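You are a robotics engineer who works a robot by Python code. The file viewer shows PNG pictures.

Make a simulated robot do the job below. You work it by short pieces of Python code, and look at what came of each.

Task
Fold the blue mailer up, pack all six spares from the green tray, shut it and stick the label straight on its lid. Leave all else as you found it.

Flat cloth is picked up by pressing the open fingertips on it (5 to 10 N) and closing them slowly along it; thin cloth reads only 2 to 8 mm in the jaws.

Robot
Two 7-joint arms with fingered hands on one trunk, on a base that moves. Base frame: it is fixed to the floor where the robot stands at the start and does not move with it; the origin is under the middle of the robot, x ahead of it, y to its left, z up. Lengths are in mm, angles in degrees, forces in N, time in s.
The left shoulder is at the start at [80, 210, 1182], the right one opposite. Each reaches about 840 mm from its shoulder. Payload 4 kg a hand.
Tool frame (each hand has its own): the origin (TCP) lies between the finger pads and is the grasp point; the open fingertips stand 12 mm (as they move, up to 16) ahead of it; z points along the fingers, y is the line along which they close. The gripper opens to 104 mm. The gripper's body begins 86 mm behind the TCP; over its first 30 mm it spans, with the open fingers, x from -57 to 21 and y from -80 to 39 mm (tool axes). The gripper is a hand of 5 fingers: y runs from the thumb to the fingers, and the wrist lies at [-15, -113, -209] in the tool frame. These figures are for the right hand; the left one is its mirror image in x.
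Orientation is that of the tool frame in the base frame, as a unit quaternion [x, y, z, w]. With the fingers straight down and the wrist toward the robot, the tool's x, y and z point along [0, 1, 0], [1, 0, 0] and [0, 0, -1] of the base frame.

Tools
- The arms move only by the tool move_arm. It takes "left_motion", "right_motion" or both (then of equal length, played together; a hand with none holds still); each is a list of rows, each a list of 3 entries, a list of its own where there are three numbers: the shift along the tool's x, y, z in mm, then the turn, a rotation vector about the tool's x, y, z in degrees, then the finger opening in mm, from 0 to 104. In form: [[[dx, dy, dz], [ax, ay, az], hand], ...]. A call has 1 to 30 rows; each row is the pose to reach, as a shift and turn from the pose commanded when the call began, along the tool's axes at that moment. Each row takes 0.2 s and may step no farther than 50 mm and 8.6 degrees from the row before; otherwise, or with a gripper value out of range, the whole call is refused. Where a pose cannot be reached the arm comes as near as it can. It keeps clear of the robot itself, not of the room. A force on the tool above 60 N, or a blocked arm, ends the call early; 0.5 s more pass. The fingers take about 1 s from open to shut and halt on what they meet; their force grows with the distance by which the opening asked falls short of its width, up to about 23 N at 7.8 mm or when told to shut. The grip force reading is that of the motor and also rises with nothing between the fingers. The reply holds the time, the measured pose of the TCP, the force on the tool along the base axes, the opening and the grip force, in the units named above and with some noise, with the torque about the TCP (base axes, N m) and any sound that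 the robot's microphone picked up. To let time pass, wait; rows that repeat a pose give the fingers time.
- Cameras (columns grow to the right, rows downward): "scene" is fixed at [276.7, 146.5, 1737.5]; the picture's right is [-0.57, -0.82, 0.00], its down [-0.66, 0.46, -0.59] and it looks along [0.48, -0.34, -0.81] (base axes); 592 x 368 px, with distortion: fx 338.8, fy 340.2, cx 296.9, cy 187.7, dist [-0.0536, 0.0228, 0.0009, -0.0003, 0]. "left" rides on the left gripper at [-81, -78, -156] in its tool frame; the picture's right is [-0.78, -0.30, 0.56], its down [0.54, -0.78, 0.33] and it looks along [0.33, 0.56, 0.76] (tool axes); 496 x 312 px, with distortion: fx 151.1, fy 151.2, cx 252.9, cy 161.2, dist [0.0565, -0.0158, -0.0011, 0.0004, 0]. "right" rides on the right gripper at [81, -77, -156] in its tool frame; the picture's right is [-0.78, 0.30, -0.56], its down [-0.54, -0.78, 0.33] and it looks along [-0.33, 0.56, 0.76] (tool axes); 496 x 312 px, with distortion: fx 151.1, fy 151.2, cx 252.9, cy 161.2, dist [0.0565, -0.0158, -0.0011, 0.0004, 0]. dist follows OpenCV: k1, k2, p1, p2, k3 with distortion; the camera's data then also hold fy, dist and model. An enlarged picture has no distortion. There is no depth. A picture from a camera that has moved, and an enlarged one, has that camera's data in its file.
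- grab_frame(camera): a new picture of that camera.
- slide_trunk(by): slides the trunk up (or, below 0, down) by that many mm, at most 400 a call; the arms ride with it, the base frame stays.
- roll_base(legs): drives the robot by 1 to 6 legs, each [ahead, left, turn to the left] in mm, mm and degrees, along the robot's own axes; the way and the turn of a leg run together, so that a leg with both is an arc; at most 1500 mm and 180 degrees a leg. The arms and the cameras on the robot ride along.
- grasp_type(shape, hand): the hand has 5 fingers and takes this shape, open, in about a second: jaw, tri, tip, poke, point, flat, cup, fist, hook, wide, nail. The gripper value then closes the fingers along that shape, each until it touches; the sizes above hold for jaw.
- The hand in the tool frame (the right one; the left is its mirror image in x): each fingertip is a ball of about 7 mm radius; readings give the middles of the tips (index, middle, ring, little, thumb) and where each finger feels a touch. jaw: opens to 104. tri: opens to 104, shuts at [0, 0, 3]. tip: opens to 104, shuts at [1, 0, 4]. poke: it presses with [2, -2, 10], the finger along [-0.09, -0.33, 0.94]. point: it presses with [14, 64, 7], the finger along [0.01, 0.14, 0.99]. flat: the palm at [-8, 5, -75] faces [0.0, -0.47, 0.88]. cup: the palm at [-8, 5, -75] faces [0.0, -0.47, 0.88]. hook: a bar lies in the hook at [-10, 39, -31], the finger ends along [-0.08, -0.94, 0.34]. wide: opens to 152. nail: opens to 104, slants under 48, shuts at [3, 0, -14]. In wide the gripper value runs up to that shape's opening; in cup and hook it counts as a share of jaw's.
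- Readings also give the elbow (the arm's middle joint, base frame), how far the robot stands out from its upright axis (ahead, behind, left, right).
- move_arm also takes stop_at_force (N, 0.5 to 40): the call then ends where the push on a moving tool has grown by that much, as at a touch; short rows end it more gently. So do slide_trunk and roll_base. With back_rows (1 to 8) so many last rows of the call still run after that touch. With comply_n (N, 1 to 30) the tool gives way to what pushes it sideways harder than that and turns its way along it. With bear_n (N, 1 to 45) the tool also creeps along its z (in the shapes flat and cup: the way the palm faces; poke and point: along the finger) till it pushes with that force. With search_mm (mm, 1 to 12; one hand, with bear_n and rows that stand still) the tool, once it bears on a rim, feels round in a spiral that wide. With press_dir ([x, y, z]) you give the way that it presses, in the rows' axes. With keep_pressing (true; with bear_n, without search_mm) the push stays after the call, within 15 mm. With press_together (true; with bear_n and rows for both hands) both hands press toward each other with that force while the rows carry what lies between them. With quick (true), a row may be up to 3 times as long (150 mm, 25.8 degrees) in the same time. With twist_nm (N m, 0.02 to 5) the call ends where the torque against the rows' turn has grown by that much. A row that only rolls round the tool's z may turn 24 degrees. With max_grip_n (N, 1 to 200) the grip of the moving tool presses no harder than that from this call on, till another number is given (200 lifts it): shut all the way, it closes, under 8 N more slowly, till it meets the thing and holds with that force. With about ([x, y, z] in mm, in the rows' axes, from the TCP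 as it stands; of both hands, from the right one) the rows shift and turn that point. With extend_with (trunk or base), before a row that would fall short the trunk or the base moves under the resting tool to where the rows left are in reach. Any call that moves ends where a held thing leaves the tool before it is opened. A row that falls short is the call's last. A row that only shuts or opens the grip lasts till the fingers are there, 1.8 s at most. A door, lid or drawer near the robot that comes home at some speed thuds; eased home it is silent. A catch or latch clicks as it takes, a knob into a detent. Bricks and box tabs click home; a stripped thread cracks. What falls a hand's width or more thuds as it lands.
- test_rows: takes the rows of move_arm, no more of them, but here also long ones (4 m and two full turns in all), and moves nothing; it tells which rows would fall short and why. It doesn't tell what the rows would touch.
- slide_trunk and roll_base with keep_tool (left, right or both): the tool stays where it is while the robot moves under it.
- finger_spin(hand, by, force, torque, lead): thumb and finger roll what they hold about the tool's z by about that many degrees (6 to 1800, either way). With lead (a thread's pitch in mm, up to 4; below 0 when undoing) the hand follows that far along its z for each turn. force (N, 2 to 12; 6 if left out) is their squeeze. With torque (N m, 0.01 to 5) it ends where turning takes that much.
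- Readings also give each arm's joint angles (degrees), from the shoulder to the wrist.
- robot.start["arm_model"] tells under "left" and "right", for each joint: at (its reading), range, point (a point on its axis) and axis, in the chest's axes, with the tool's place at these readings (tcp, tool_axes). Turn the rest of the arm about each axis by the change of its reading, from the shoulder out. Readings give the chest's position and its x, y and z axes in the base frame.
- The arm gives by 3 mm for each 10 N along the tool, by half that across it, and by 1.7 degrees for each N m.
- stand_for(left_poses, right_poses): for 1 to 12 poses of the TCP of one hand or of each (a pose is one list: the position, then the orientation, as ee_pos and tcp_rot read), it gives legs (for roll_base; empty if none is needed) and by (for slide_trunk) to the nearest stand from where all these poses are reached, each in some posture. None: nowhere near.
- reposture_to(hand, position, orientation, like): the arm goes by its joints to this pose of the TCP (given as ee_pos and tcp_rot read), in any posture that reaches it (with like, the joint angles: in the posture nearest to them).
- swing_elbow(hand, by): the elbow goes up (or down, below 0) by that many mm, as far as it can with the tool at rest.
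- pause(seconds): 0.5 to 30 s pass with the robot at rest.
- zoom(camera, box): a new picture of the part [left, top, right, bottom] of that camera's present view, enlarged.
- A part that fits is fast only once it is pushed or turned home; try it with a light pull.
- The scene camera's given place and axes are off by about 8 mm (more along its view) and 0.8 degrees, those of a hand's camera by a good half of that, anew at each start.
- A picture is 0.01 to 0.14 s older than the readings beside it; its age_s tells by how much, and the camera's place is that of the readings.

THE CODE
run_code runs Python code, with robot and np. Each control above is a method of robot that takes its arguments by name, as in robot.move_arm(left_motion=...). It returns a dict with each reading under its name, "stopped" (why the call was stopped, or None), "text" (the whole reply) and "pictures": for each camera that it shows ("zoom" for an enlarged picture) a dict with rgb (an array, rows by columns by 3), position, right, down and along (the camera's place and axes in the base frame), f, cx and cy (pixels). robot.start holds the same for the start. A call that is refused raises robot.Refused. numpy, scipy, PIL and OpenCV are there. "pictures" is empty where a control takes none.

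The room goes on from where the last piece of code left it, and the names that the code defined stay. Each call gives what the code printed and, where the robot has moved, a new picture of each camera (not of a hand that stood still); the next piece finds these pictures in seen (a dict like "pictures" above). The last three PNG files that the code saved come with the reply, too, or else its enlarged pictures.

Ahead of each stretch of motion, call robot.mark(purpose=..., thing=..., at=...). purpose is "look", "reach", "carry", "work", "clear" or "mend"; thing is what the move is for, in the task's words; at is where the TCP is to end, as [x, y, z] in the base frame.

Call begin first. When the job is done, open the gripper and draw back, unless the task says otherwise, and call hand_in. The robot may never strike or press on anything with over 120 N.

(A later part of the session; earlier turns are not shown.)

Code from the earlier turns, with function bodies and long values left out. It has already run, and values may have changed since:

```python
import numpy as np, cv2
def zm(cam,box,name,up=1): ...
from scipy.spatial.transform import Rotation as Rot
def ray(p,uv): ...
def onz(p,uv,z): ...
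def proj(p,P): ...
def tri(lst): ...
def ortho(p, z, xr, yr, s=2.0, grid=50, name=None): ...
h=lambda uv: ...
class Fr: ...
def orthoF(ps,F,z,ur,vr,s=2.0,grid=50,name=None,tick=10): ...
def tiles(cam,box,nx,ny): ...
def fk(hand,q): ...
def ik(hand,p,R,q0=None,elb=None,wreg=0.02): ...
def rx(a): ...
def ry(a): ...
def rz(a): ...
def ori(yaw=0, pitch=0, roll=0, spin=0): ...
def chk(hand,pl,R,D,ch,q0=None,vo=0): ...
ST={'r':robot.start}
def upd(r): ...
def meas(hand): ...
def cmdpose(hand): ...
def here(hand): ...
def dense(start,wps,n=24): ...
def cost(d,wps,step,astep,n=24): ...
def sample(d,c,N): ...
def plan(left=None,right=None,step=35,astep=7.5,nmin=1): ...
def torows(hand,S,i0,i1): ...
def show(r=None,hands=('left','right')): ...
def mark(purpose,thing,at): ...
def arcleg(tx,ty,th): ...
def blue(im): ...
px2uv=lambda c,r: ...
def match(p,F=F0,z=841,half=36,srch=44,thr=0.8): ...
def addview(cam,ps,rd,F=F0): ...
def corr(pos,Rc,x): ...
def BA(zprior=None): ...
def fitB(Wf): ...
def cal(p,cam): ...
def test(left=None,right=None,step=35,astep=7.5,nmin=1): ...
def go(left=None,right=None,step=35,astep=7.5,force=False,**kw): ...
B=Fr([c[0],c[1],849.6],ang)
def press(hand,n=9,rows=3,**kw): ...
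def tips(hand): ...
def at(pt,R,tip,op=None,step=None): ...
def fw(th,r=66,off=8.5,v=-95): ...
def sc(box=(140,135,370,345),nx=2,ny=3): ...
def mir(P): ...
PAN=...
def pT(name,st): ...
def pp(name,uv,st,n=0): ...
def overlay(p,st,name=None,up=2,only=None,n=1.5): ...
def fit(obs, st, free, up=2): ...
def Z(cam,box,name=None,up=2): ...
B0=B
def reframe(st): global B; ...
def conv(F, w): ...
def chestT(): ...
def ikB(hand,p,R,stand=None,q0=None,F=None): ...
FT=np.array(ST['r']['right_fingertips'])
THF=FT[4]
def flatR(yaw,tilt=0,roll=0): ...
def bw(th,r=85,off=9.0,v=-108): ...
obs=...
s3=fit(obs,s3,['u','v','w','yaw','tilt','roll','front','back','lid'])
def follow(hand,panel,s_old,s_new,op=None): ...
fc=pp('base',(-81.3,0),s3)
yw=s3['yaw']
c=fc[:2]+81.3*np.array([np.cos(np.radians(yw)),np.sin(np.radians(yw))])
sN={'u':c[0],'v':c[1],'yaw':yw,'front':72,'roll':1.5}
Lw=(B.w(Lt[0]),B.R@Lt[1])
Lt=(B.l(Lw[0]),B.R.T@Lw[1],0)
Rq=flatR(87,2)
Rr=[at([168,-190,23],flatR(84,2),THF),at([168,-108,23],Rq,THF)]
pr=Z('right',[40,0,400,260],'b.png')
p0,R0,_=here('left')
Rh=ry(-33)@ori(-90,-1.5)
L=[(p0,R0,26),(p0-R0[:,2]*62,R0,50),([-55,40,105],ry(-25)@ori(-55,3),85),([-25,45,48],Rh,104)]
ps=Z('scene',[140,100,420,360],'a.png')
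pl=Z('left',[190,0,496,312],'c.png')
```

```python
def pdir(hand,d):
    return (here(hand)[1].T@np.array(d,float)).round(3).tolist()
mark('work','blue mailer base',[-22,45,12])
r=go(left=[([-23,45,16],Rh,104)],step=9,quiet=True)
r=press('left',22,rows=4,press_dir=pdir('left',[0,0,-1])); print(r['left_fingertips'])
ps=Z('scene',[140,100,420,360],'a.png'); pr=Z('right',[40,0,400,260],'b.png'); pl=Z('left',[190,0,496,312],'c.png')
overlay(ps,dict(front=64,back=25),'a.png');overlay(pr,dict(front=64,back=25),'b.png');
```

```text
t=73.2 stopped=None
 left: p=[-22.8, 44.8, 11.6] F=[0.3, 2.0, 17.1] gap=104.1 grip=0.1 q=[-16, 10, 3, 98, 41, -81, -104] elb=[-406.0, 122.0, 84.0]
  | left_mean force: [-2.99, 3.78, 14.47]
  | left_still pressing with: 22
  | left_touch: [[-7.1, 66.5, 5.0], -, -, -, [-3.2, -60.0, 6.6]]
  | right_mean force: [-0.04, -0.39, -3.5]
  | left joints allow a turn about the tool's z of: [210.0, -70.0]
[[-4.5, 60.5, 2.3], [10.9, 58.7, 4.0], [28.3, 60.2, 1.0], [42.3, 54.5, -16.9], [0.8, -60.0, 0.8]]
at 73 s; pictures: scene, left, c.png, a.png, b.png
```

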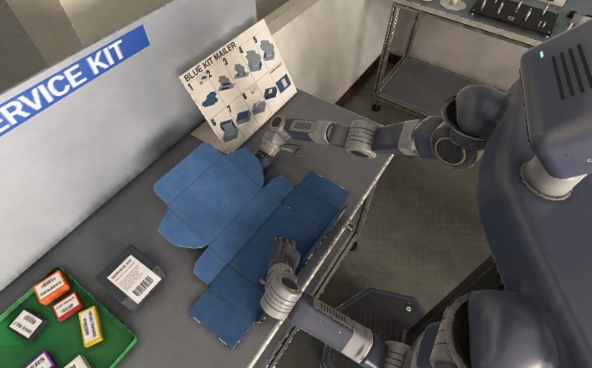

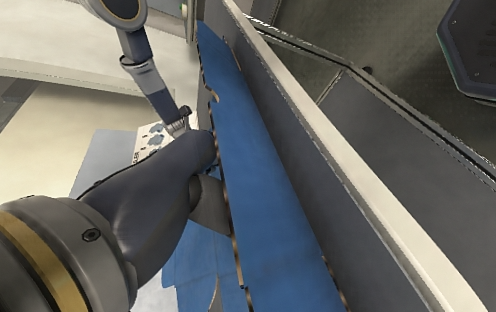

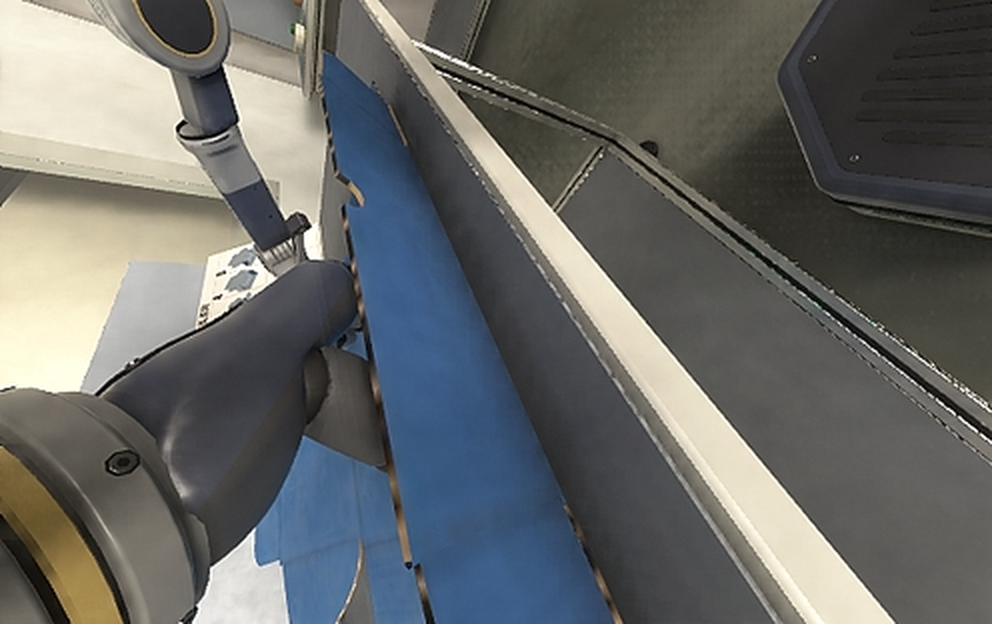

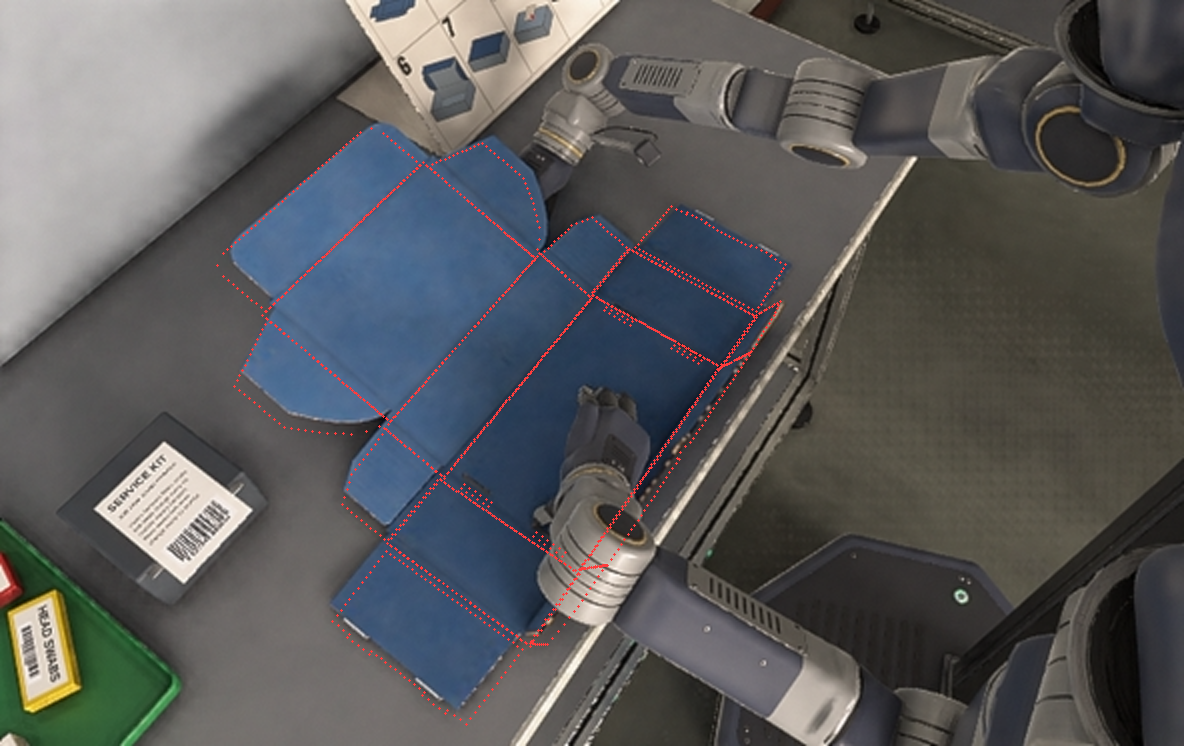

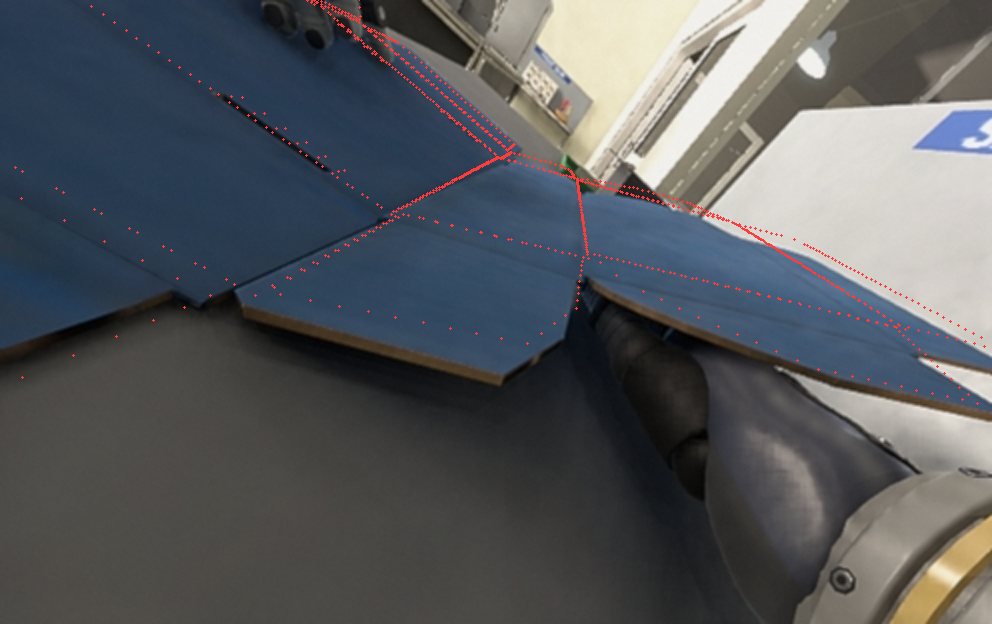

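```python
obs=[(ps,(677,205),'inR',(76,-282.7)),(ps,(791,265),'inR',(-76,-282.7)),(ps,(332,601),'inL',(76,282.7)),(ps,(458,708),'inL',(-76,282.7)),(ps,(388,411),'lid',(156.4,117)),(ps,(543,252),'lid',(156.4,-117)),(pr,(272,131),'base',(43.2,-121.7)),(pr,(501,376),'ebR',(138.7,-202.5)),(pr,(200,298),'sideR',(82.7,-203.5))]
s4=fit(obs,{'front':64,'back':20},['u','v','yaw','back'])
st=reframe(s4); print(tips('right'))
def arcpose(th):
    r_=np.interp(th,[15,30,90,120,171],[88,88,85,82,77])
    R=flatR(np.interp(th,[15,60,100,171],[88,92,93,86]),np.interp(th,[15,40,90,171],[2,3,8,15]),np.interp(th,[15,50,90,171],[0,0,10,30]))
    return at(bw(th,r_,v=-104),R,THF)
W=[arcpose(t) for t in range(30,121,10)]
print(test(right=W+[arcpose(t) for t in range(131,172,10)]))
mark('work','blue mailer back wall',W[-1][0])
r=go(right=W,step=12,hold=2); print(tips('right'))
ps=Z('scene',[140,100,420,360],'a.png'); pr=Z('right',[40,0,400,260],'b.png'); pl=Z('left',[190,0,496,312],'c.png')
overlay(ps,dict(front=64,back=120),'a.png');overlay(pr,dict(front=64,back=120),'b.png');
```

```text
{'u': 3.6, 'v': -6.8, 'yaw': -2.0, 'back': 22.1} res [3.5 0.8 3.1 1.7 3.9 2.4 1.4 0.7 1.5]
[[197.4 -50.8  16.7]
 [220.  -39.8  19.6]
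 [241.9 -48.3  20.8]
 [263.7 -73.6  22.4]
 [167.3 -94.4  23.8]]
(True, '6 rows: every row is in reach')
t=76.5 stopped=None
 left: p=[-27.0, 49.9, 12.3] F=[0.6, 1.7, 22.6] gap=99.3 grip=0.0 q=[-16, 10, 4, 97, 41, -80, -104] elb=[-414.0, 114.0, 84.0]
 right: p=[108.3, -141.3, 31.4] F=[2.0, -0.2, 1.2] gap=0.0 grip=0.2 q=[61, 31, -51, 82, 76, -81, -89] elb=[-196.0, -381.0, 116.0]
  | left_mean force: [0.83, 2.1, 22.68]
  | left_still pressing with: 22
  | left_touch: [[-10.2, 64.9, 5.7], -, -, -, [-3.9, -59.9, 6.8]]
  | right_mean force: [1.3, 0.81, 1.66]
  | right_touch: [-, -, -, -, [48.5, 57.9, -40.1]]
  | right joints allow a turn about the tool's z of: [180.0, -140.0]
[[  77.7  -58.9   74.4]
 [  98.6  -47.3   81.3]
 [ 119.4  -53.8   90.1]
 [ 140.7  -76.8  101.8]
 [  49.2 -105.6   78.1]]
at 77 s; pictures: scene, right, left, c.png, a.png, b.png
```

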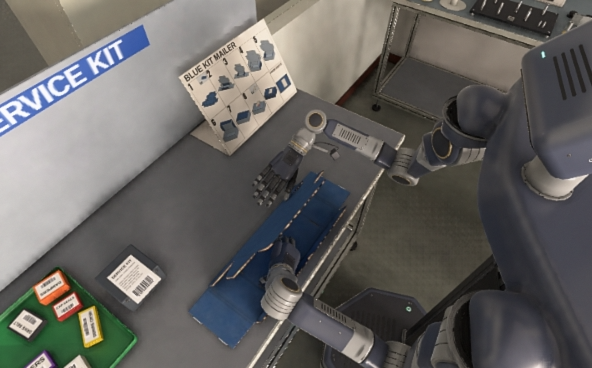

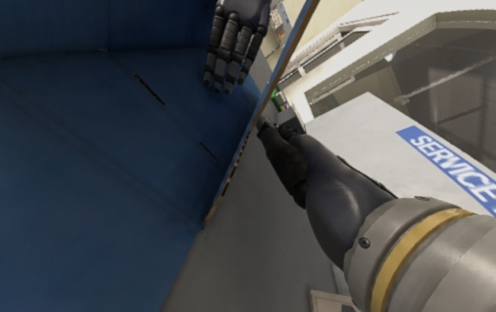

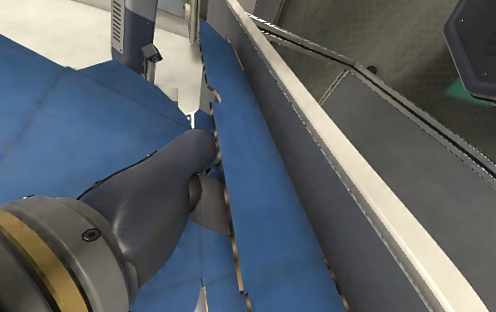

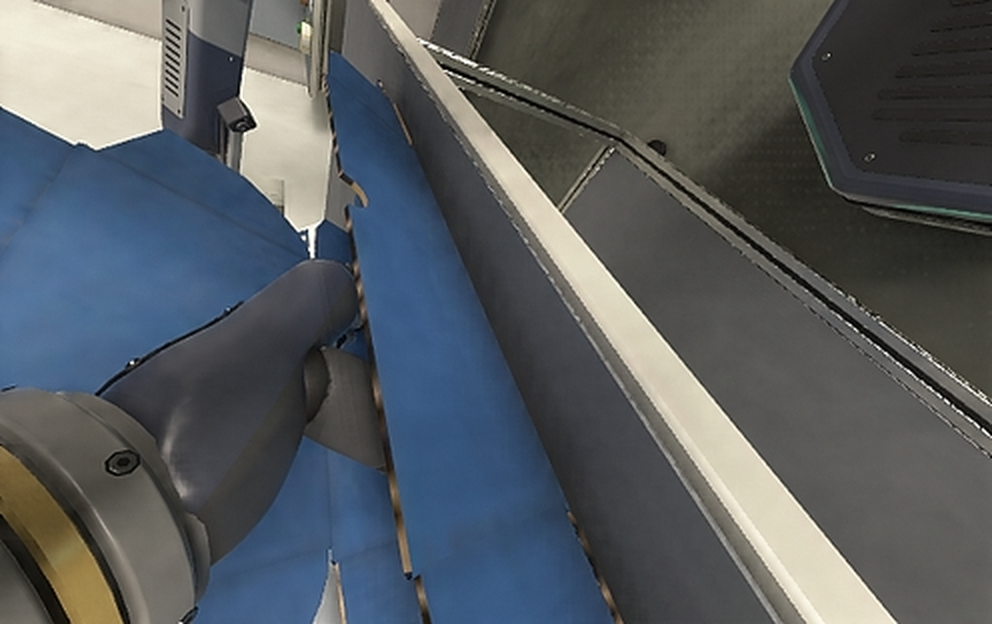

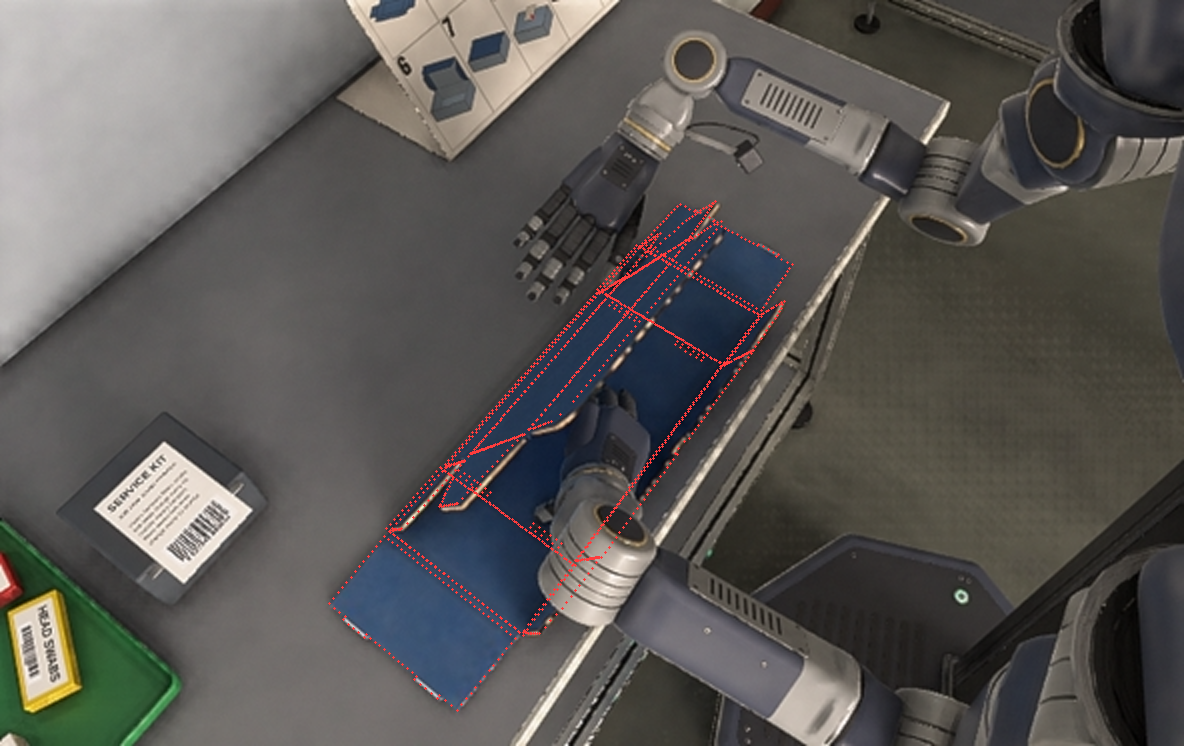

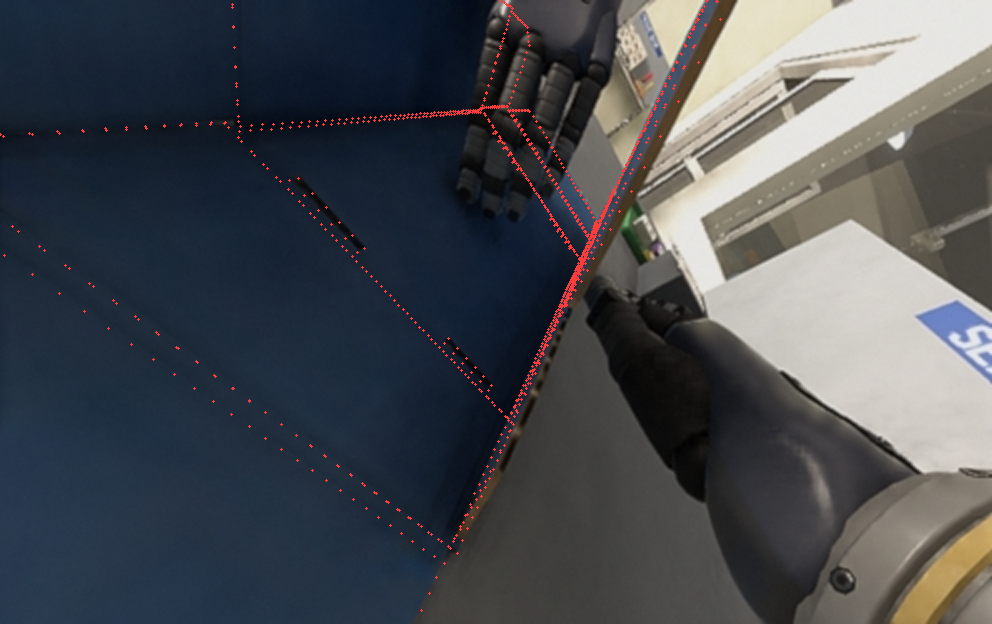

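```python
p0,R0,_=here('left')
L=[([-30,52,26],R0,100,12),([-34,150,32],R0,70),([-36,280,45],ry(-25)@ori(-85),30)]
w=arcpose(125); w=(w[0]+np.array([1.1,0,-1.6]),w[1],None)
mark('clear','blue mailer base',L[-1][0])
r=go(L,[w],step=38); print(tips('right'))
ps=Z('scene',[140,100,420,360],'a.png'); pr=Z('right',[40,0,400,260],'b.png')
overlay(ps,dict(front=64,back=125),'a.png');overlay(pr,dict(front=64,back=125),'b.png');
```

```text
t=79.5 stopped=None
 left: p=[-36.5, 277.1, 48.1] F=[-0.2, 0.1, -0.2] gap=30.3 grip=0.0 q=[11, 35, 12, 76, 39, -112, -121] elb=[-316.0, 192.0, 125.0]
 right: p=[105.2, -140.2, 25.5] F=[1.4, -0.6, 2.0] gap=0.0 grip=0.1 q=[63, 28, -52, 84, 74, -80, -91] elb=[-205.0, -378.0, 111.0]
  | right_touch: [-, -, -, -, [41.3, 57.6, -45.6]]
  | left joints allow a turn about the tool's z of: [120.0, -340.0]
  | right joints allow a turn about the tool's z of: [140.0, -150.0]
[[  72.6  -57.7   66.6]
 [  93.3  -45.8   74.1]
 [ 113.8  -52.1   83.6]
 [ 134.8  -74.8   96.3]
 [  51.5 -101.9   71.9]]
at 80 s; pictures: scene, right, left, a.png, b.png
```

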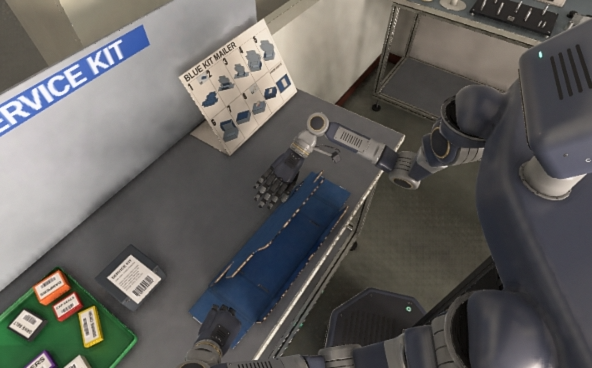

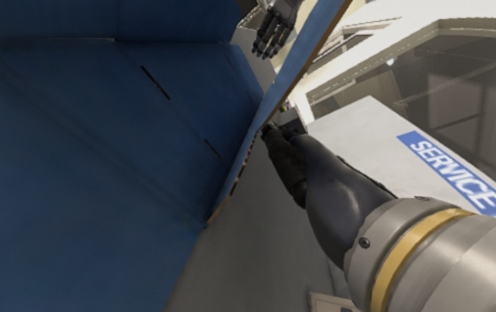

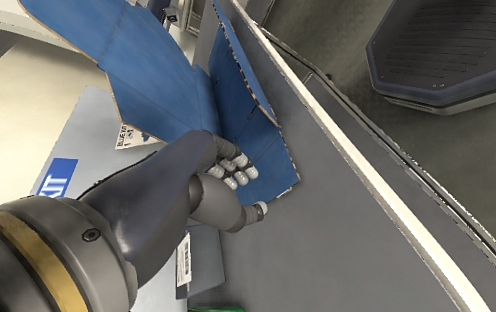

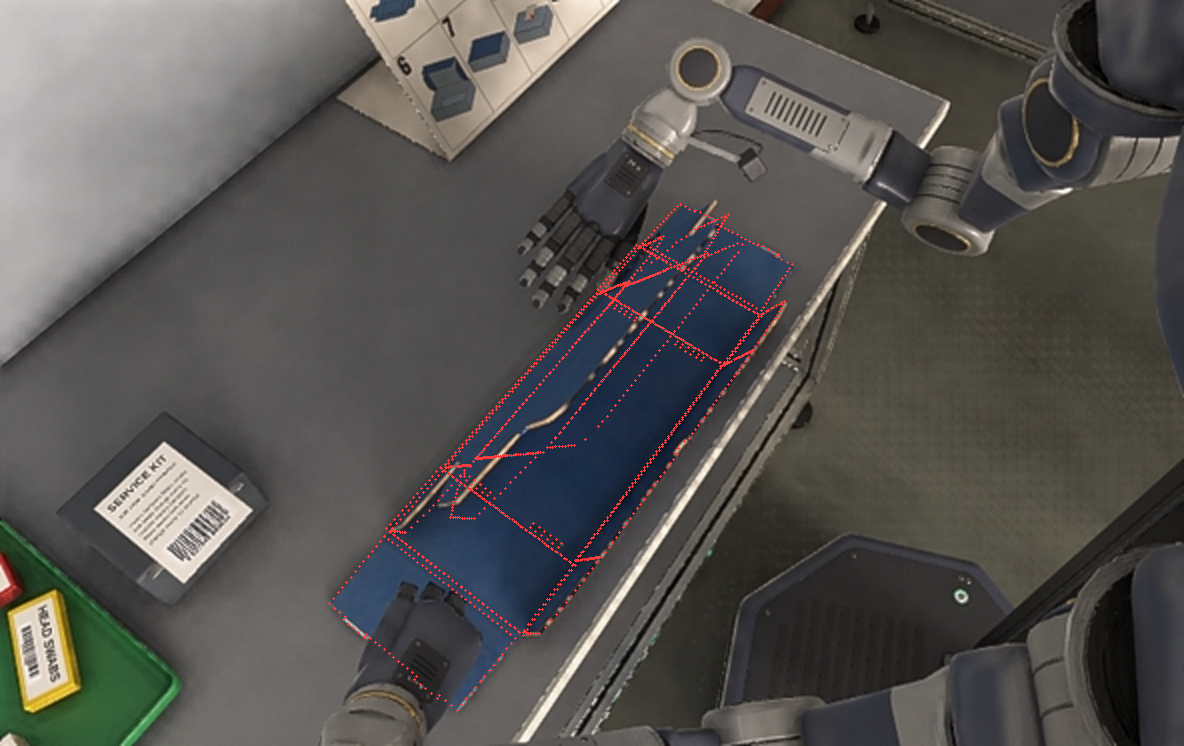

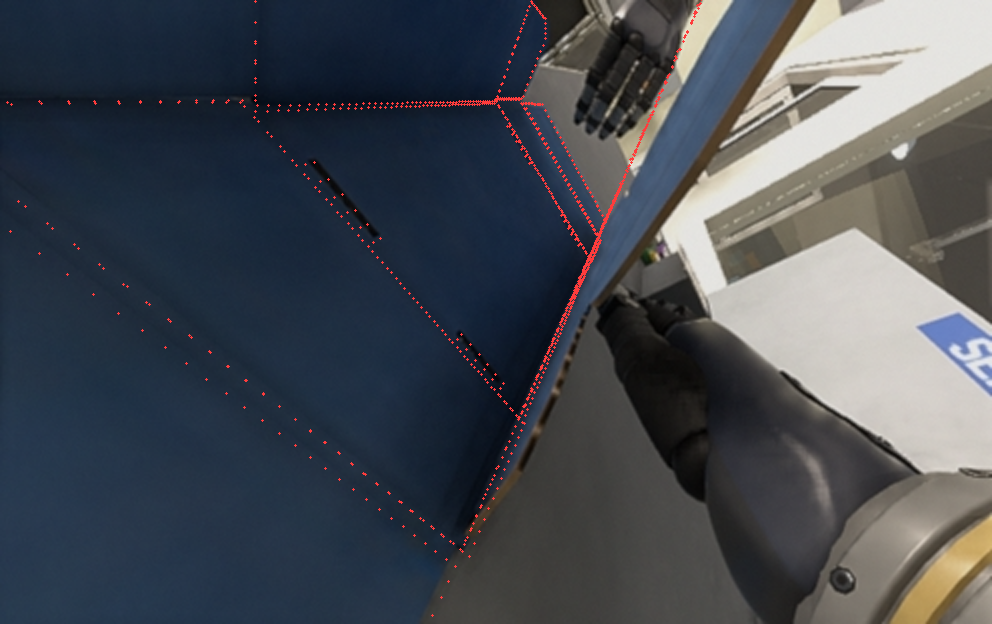

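```python
print(ST['r']['right_fingertips'])
W=[arcpose(t) for t in (132,140,148,156,164,170)]
mark('work','blue mailer back wall',W[-1][0])
r=go(right=W,step=10,hold=2); print(tips('right'),r['right_fingertips'])
ps=Z('scene',[170,130,420,360],'a.png'); pr=Z('right',[40,0,400,260],'b.png'); pl=Z('left',[100,0,400,220],'c.png')
```

```text
[[11.7, 94.7, -21.4], [-11.1, 104.6, -18.8], [-33.1, 97.8, -23.6], [-55.3, 76.2, -36.1], [33.2, 57.6, -45.7]]
t=82.1 stopped=None
 left: p=[-36.7, 277.3, 48.5] F=[-0.2, 0.4, 0.2] gap=30.7 grip=0.1 q=[11, 35, 12, 76, 39, -112, -121] elb=[-316.0, 192.0, 125.0]
 right: p=[72.5, -146.8, -7.0] F=[0.5, 0.4, -0.1] gap=0.0 grip=0.1 q=[75, 10, -55, 96, 58, -79, -104] elb=[-283.0, -323.0, 85.0]
  | left_mean force: [0.01, 0.02, 0.17]
  | right_mean force: [-0.12, -0.03, -0.35]
  | right joints allow a turn about the tool's z of: [130.0, -220.0]
[[  36.5  -60.4   21.1]
 [  55.9  -48.6   31.5]
 [  74.   -54.7   45.2]
 [  91.3  -76.9   63.2]
 [   5.5 -105.8   23.4]] [[11.7, 94.7, -21.4], [-11.1, 104.6, -18.8], [-33.1, 97.8, -23.6], [-55.3, 76.2, -36.1], [40.8, 56.1, -47.7]]
at 82 s; pictures: scene, right, a.png, b.png, c.png
```

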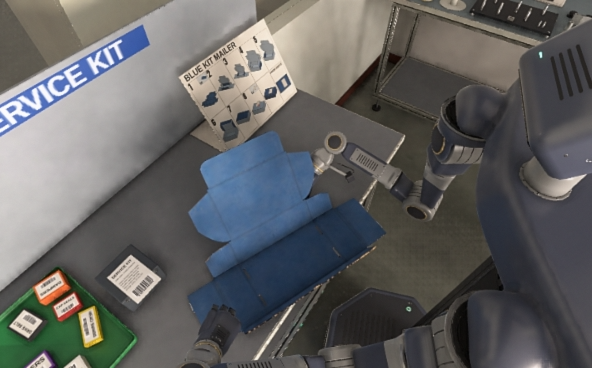

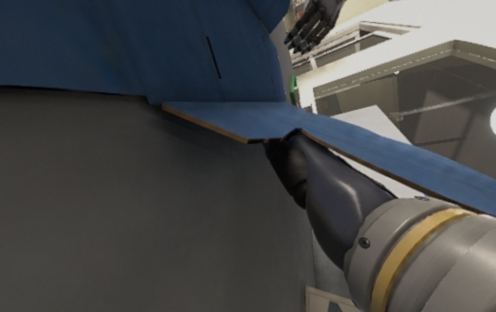

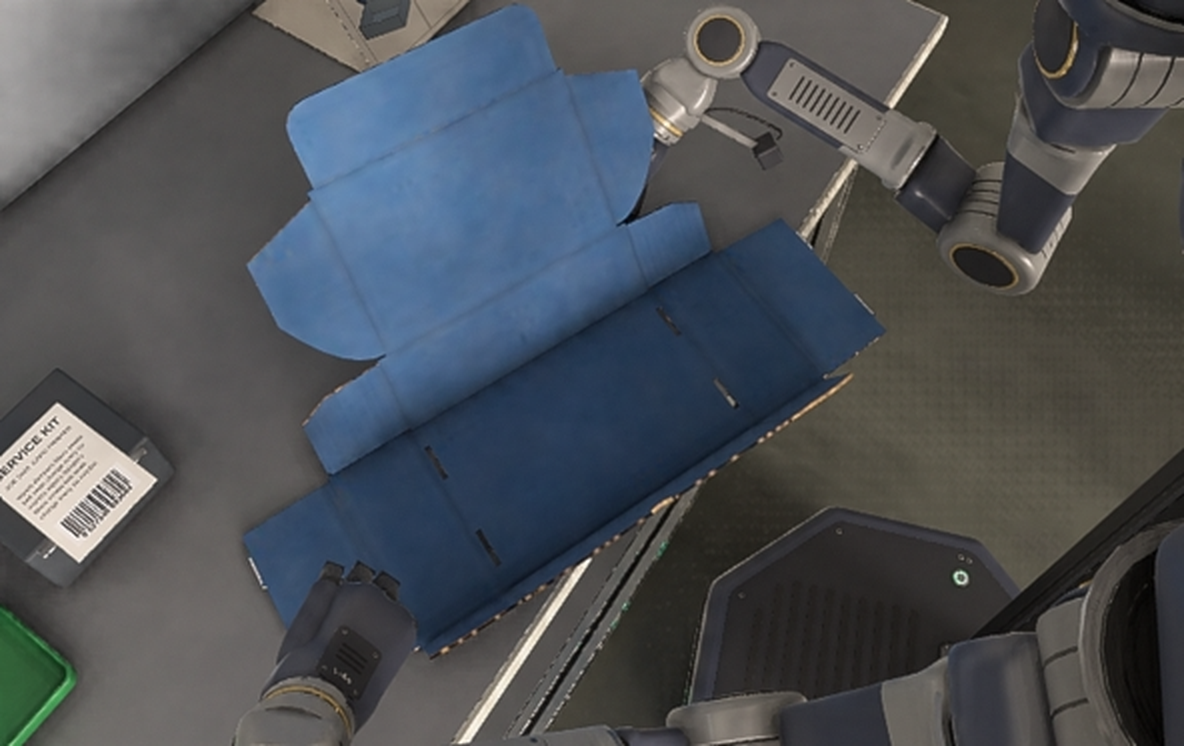

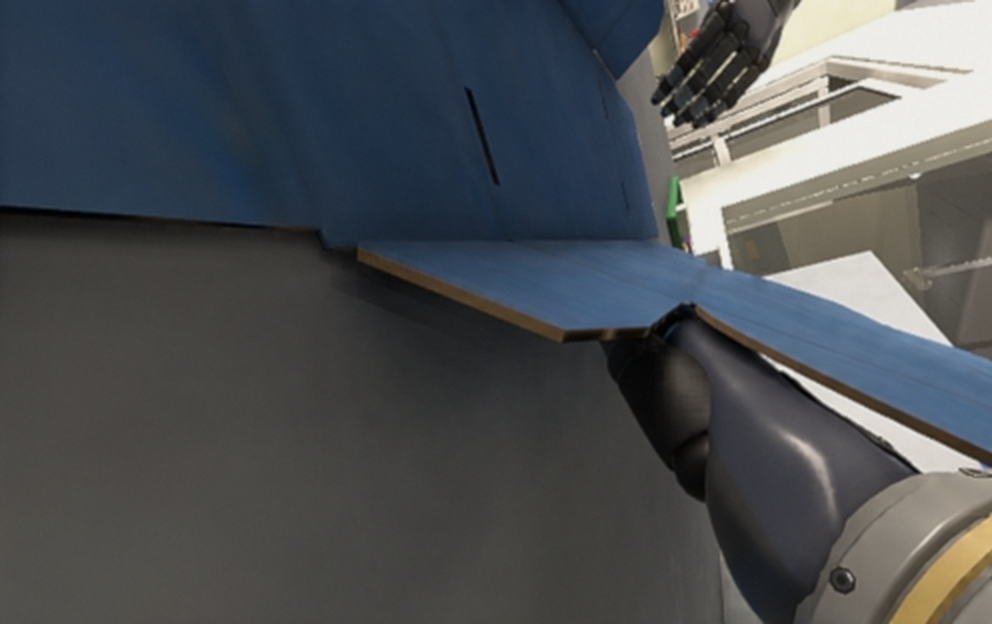

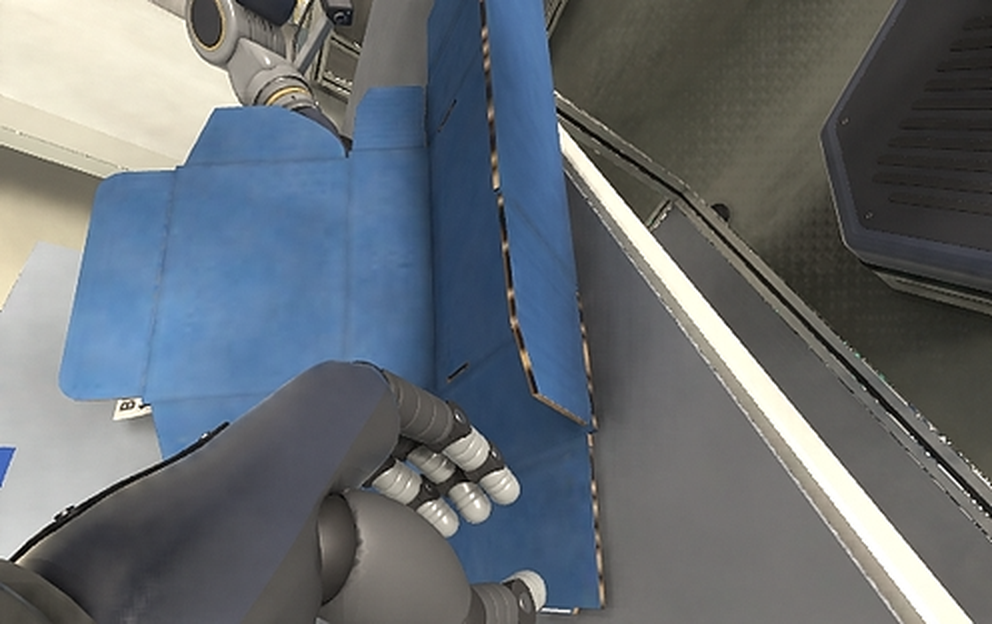

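```python
obs=[(ps,(779,219),'inR',(76,-282.7)),(ps,(885,331),'inR',(-76,-282.7)),(ps,(243,538),'inL',(76,282.7)),(ps,(386,355),'lid',(156.4,117)),(ps,(619,224),'lid',(156.4,-117)),(ps,(560,69),'lid',(316,-117)),(ps,(309,192),'lid',(316,117)),(ps,(247,265),'flL',(286,183)),(ps,(637,70),'flR',(286,-183)),(ps,(436,462),'base',(43.2,121.7)),(ps,(487,547),'base',(-43.2,121.7)),(ps,(668,321),'base',(43.2,-121.7)),(ps,(725,393),'base',(-43.2,-121.7)),(ps,(852,375),'efR',(-138.7,-202.5)),(pr,(566,335),'ebR',(138.7,-202.5)),(pl,(175,168),'lid',(316,-117)),(pl,(216,107),'flR',(286,-183)),(pl,(533,394),'efL',(-138.7,202.5))]
s5=fit(obs,{'front':64,'back':50,'yaw':-22,'u':-60},['u','v','yaw','back','lid','front','flR'])
overlay(ps,s5,'a.png'); overlay(pr,s5,'b.png'); overlay(pl,s5,'c.png')
for k,uv in (('base',(0,0)),('base',(-81,-128)),('base',(-81,128)),('base',(81,-128)),('base',(81,128)),('inL',(-76,282)),('inL',(76,282)),('inR',(-76,-282)),('inR',(76,-282))): print(k,uv,B0.l(B.w(pp(k,uv,s5))).round(0))
print(B.ang+s5['yaw']-B0.ang)
```

```text
{'u': -64.9, 'v': 19.2, 'yaw': -20.9, 'back': 55.9, 'lid': 1.0, 'front': 64.4, 'flR': 2.9} res [1.7 0.8 2.2 0.5 3.9 1.2 0.6 1.5 1.  0.5 0.5 0.8 0.5 0.9 0.2 1.8 2.1 0.5]
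base (0, 0) [-67.  59.   2.]
base (-81, -128) [-188.  -33.    2.]
base (-81, 128) [-99. 207.   2.]
base (81, -128) [-36. -89.   2.]
base (81, 128) [ 53. 151.   2.]
inL (-76, 282) [-41. 350.   2.]
inL (76, 282) [101. 297.   2.]
inR (-76, -282) [-236. -179.    2.]
inR (76, -282) [ -93. -232.    2.]
-20.199999999999996
at 82 s; pictures: a.png, b.png, c.png
```

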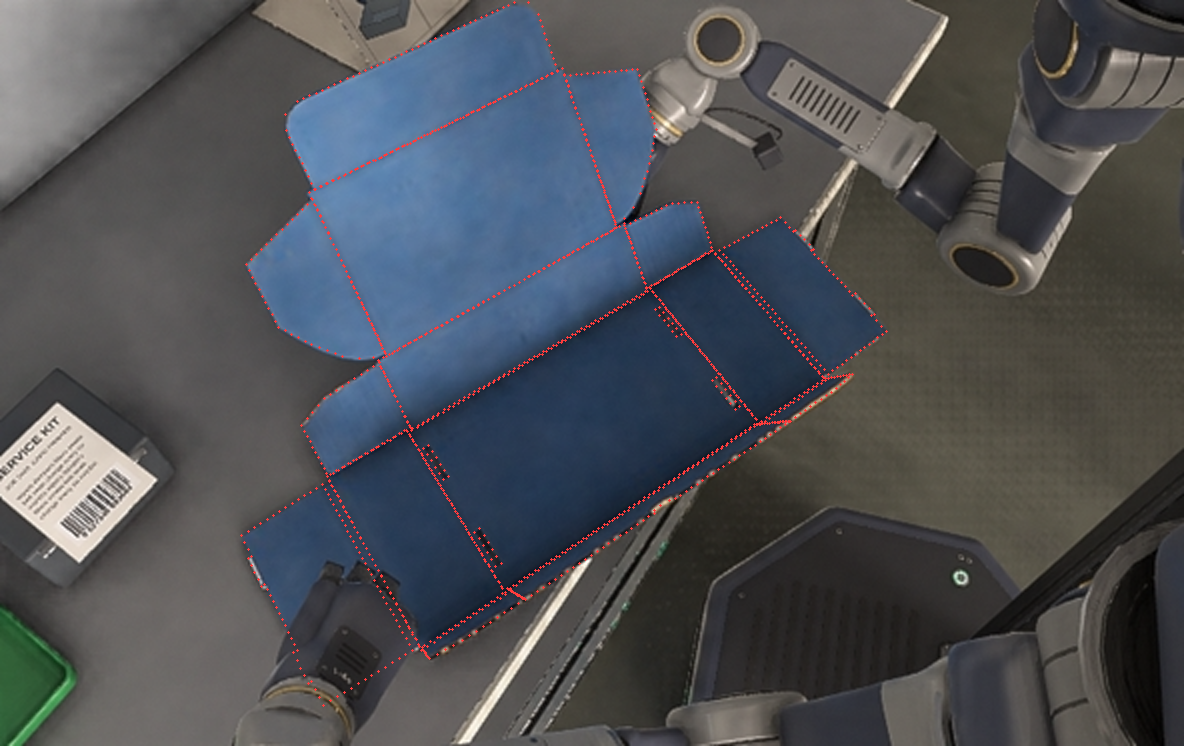

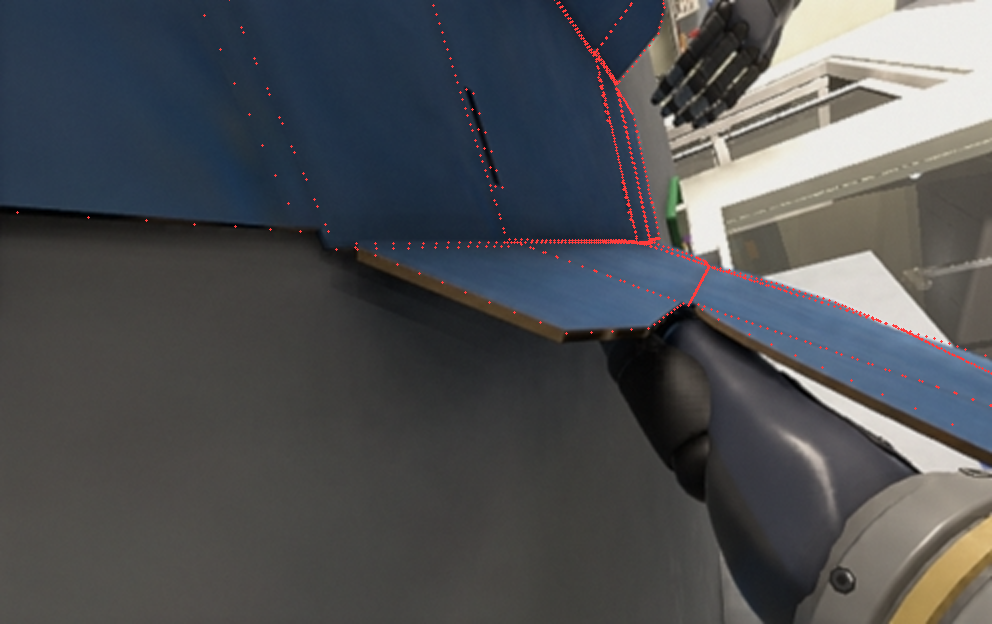

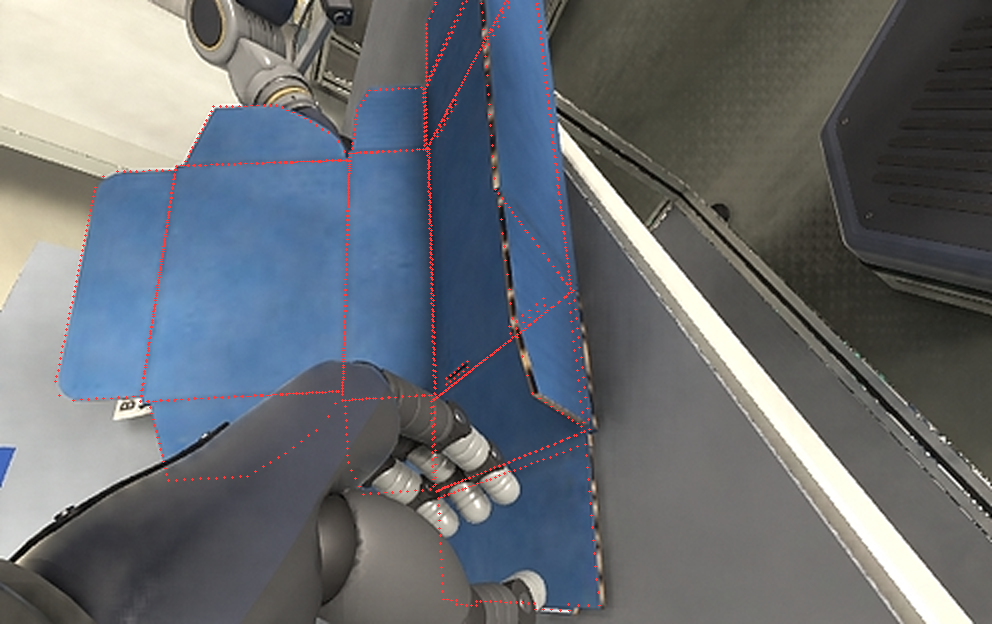

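```python
st=reframe(s5); st.pop('flR'); st['lid']=0
Rh=ori(-15,2.4,-15)
L=[([-35,262,62],ori(-50,0,-10),70),([-3,250,22],Rh,104)]
IXF=FT[0]
def arc2(th):
    r_=np.interp(th,[75,171],[82,69])
    R=flatR(np.interp(th,[75,90,130,171],[133,130,114,102]),np.interp(th,[75,90,130,171],[20,22,30,32]),np.interp(th,[75,110,171],[8,0,-3]))
    return at(bw(th,r_,off=9,v=-50),R,IXF)
W=[at([130,-45,45],flatR(120,17,20),IXF)]+[arc2(t) for t in range(75,166,10)]
print(test(left=L)); print(test(right=W))
mark('mend','blue mailer',[-3,250,13])
r=go(left=L)
r=press('left',26,rows=5,press_dir=pdir('left',[0,0,-1])); print(tips('left'))
```

```text
(True, '10 rows: every row is in reach')
(True, '9 rows: every row is in reach')
t=85.2 stopped=None
 left: p=[-2.2, 250.4, 22.9] F=[-0.7, -0.5, -0.8] gap=104.1 grip=0.1 q=[2, 46, 20, 54, 28, -98, -65] elb=[-244.0, 88.0, 160.0]
 right: p=[187.8, -106.1, -7.1] F=[-0.2, -0.9, -0.6] gap=0.0 grip=0.1 q=[75, 10, -55, 96, 58, -79, -105] elb=[-81.0, -397.0, 85.0]
  | left joints allow a turn about the tool's z of: [40.0, -170.0]
t=86.7 stopped=None
 left: p=[-1.1, 252.1, 13.5] F=[-2.9, -1.6, 24.9] gap=102.8 grip=0.0 q=[3, 46, 20, 51, 28, -96, -67] elb=[-242.0, 89.0, 160.0]
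  | left_mean force: [-1.5, -0.33, 14.43]
  | left_still pressing with: 26
  | left_touch: [-, [13.4, 61.1, 11.0], -, -, [1.5, -65.9, 6.1]]
  | right_mean force: [0.03, 0.04, -0.19]
  | left joints allow a turn about the tool's z of: [30.0, -170.0]
[[ 54.9 230.8  15.4]
 [ 57.3 244.   12.2]
 [ 63.6 263.1   8.9]
 [ 65.  282.2  24.3]
 [-60.3 265.4   9.3]]
at 87 s; pictures: scene, left
```

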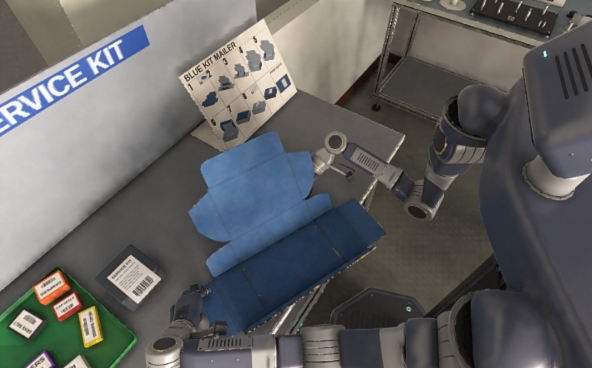

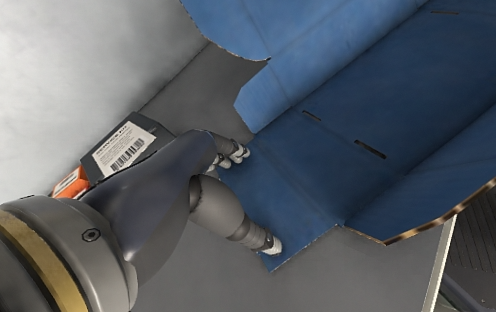

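```python
r=upd(robot.swing_elbow(hand='left',by=45)); show(r,('left',))
```

```text
t=88.3 stopped=None
 left: p=[-2.3, 250.1, 15.8] F=[-5.0, -3.5, 29.3] gap=98.8 grip=0.0 q=[-12, 55, 60, 52, -4, -99, -81] elb=[-177.0, 60.0, 201.0]
  | left_touch: [-, [14.7, 62.0, 11.5], -, -, [4.9, -65.9, 5.9]]
at 88 s; pictures: scene, left
```

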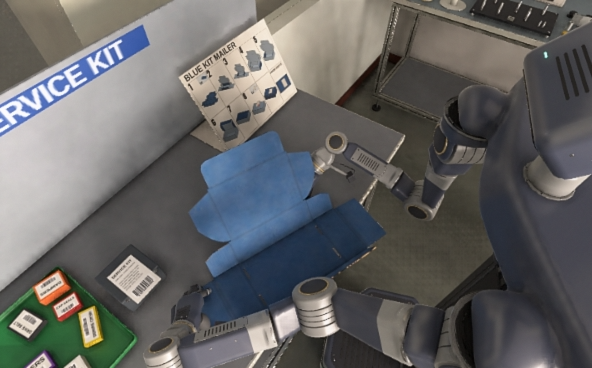

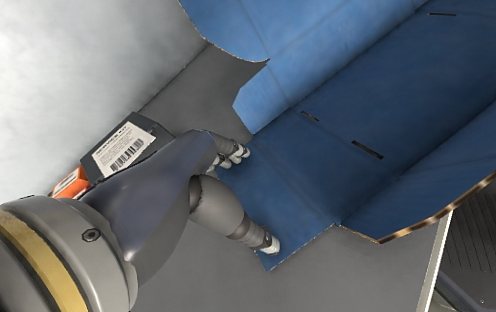

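```python
def armpts(hand,q=None):
    c,Rc=chestT(); q=ST['r'][hand+'_joint angles'] if q is None else q
    P,R,pts=fk(hand,q); return B.l(pts@Rc.T+c)
A=armpts('left'); S_,E_,W_=A[1],A[3],A[5]; print(S_.round(),E_.round(),W_.round())
ax=(W_-S_)/np.linalg.norm(W_-S_)
sw=np.concatenate([pp(k,np.array(PAN[k][3]),dict(back=t)) for k in ('tuck','flL') for t in range(100,166,2)]+[pp('tuck',[(385,v) for v in range(-90,91,15)],dict(back=t)) for t in range(100,166,2)])
def segd(P,a,b):
    t=np.clip((P-a)@(b-a)/((b-a)@(b-a)),0,1); return np.linalg.norm(P-a-t[:,None]*(b-a),axis=1).min()
for a in range(-120,121,15):
    E=S_+Rot.from_rotvec(ax*np.radians(a)).apply(E_-S_)
    print(a,E.round(),'d elbow',np.linalg.norm(sw-E,axis=1).min().round(),'fore',segd(sw,E,W_).round())
```

```text
[-393.  -54.  381.] [-178.   54.  201.] [-107.  346.  207.]
-120 [-198.  169.  432.] d elbow 222.0 fore 174.0
-105 [-170.  144.  420.] d elbow 191.0 fore 157.0
-90 [-148.  119.  400.] d elbow 158.0 fore 132.0
-75 [-133.   97.  372.] d elbow 124.0 fore 104.0
-60 [-126.   77.  339.] d elbow 93.0 fore 76.0
-45 [-127.   62.  303.] d elbow 63.0 fore 50.0
-30 [-137.   53.  267.] d elbow 40.0 fore 29.0
-15 [-154.   51.  232.] d elbow 26.0 fore 18.0
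0 [-178.   54.  201.] d elbow 24.0 fore 17.0
15 [-207.   65.  177.] d elbow 34.0 fore 26.0
30 [-238.   80.  161.] d elbow 54.0 fore 45.0
45 [-271.  100.  154.] d elbow 80.0 fore 72.0
60 [-302.  124.  156.] d elbow 113.0 fore 102.0
75 [-329.  148.  168.] d elbow 149.0 fore 133.0
90 [-352.  173.  188.] d elbow 185.0 fore 160.0
105 [-367.  196.  216.] d elbow 217.0 fore 174.0
120 [-374.  216.  249.] d elbow 244.0 fore 178.0
at 88 s; pictures: none, as the robot has not moved
```

```python
r=upd(robot.swing_elbow(hand='left',by=-60)); show(r,('left',))
A=armpts('left'); print(A[3].round(),np.linalg.norm(sw-A[3],axis=1).min().round(),segd(sw,A[3],A[5]).round())
ps=Z('scene',[170,130,420,360]); pl=Z('left',[200,0,496,290])
overlay(ps,st,'a.png'); overlay(pl,st,'b.png');
```

```text
t=89.9 stopped=None
 left: p=[-2.4, 250.5, 15.6] F=[-6.0, -3.8, 27.5] gap=102.4 grip=0.2 q=[6, 45, 14, 52, 33, -95, -65] elb=[-257.0, 94.0, 154.0]
  | left_touch: [-, [15.9, 62.2, 11.4], -, -, [3.8, -65.3, 5.8]]
[-257.   91.  156.] 68.0 60.0
at 90 s; pictures: scene, left, a.png, b.png
```

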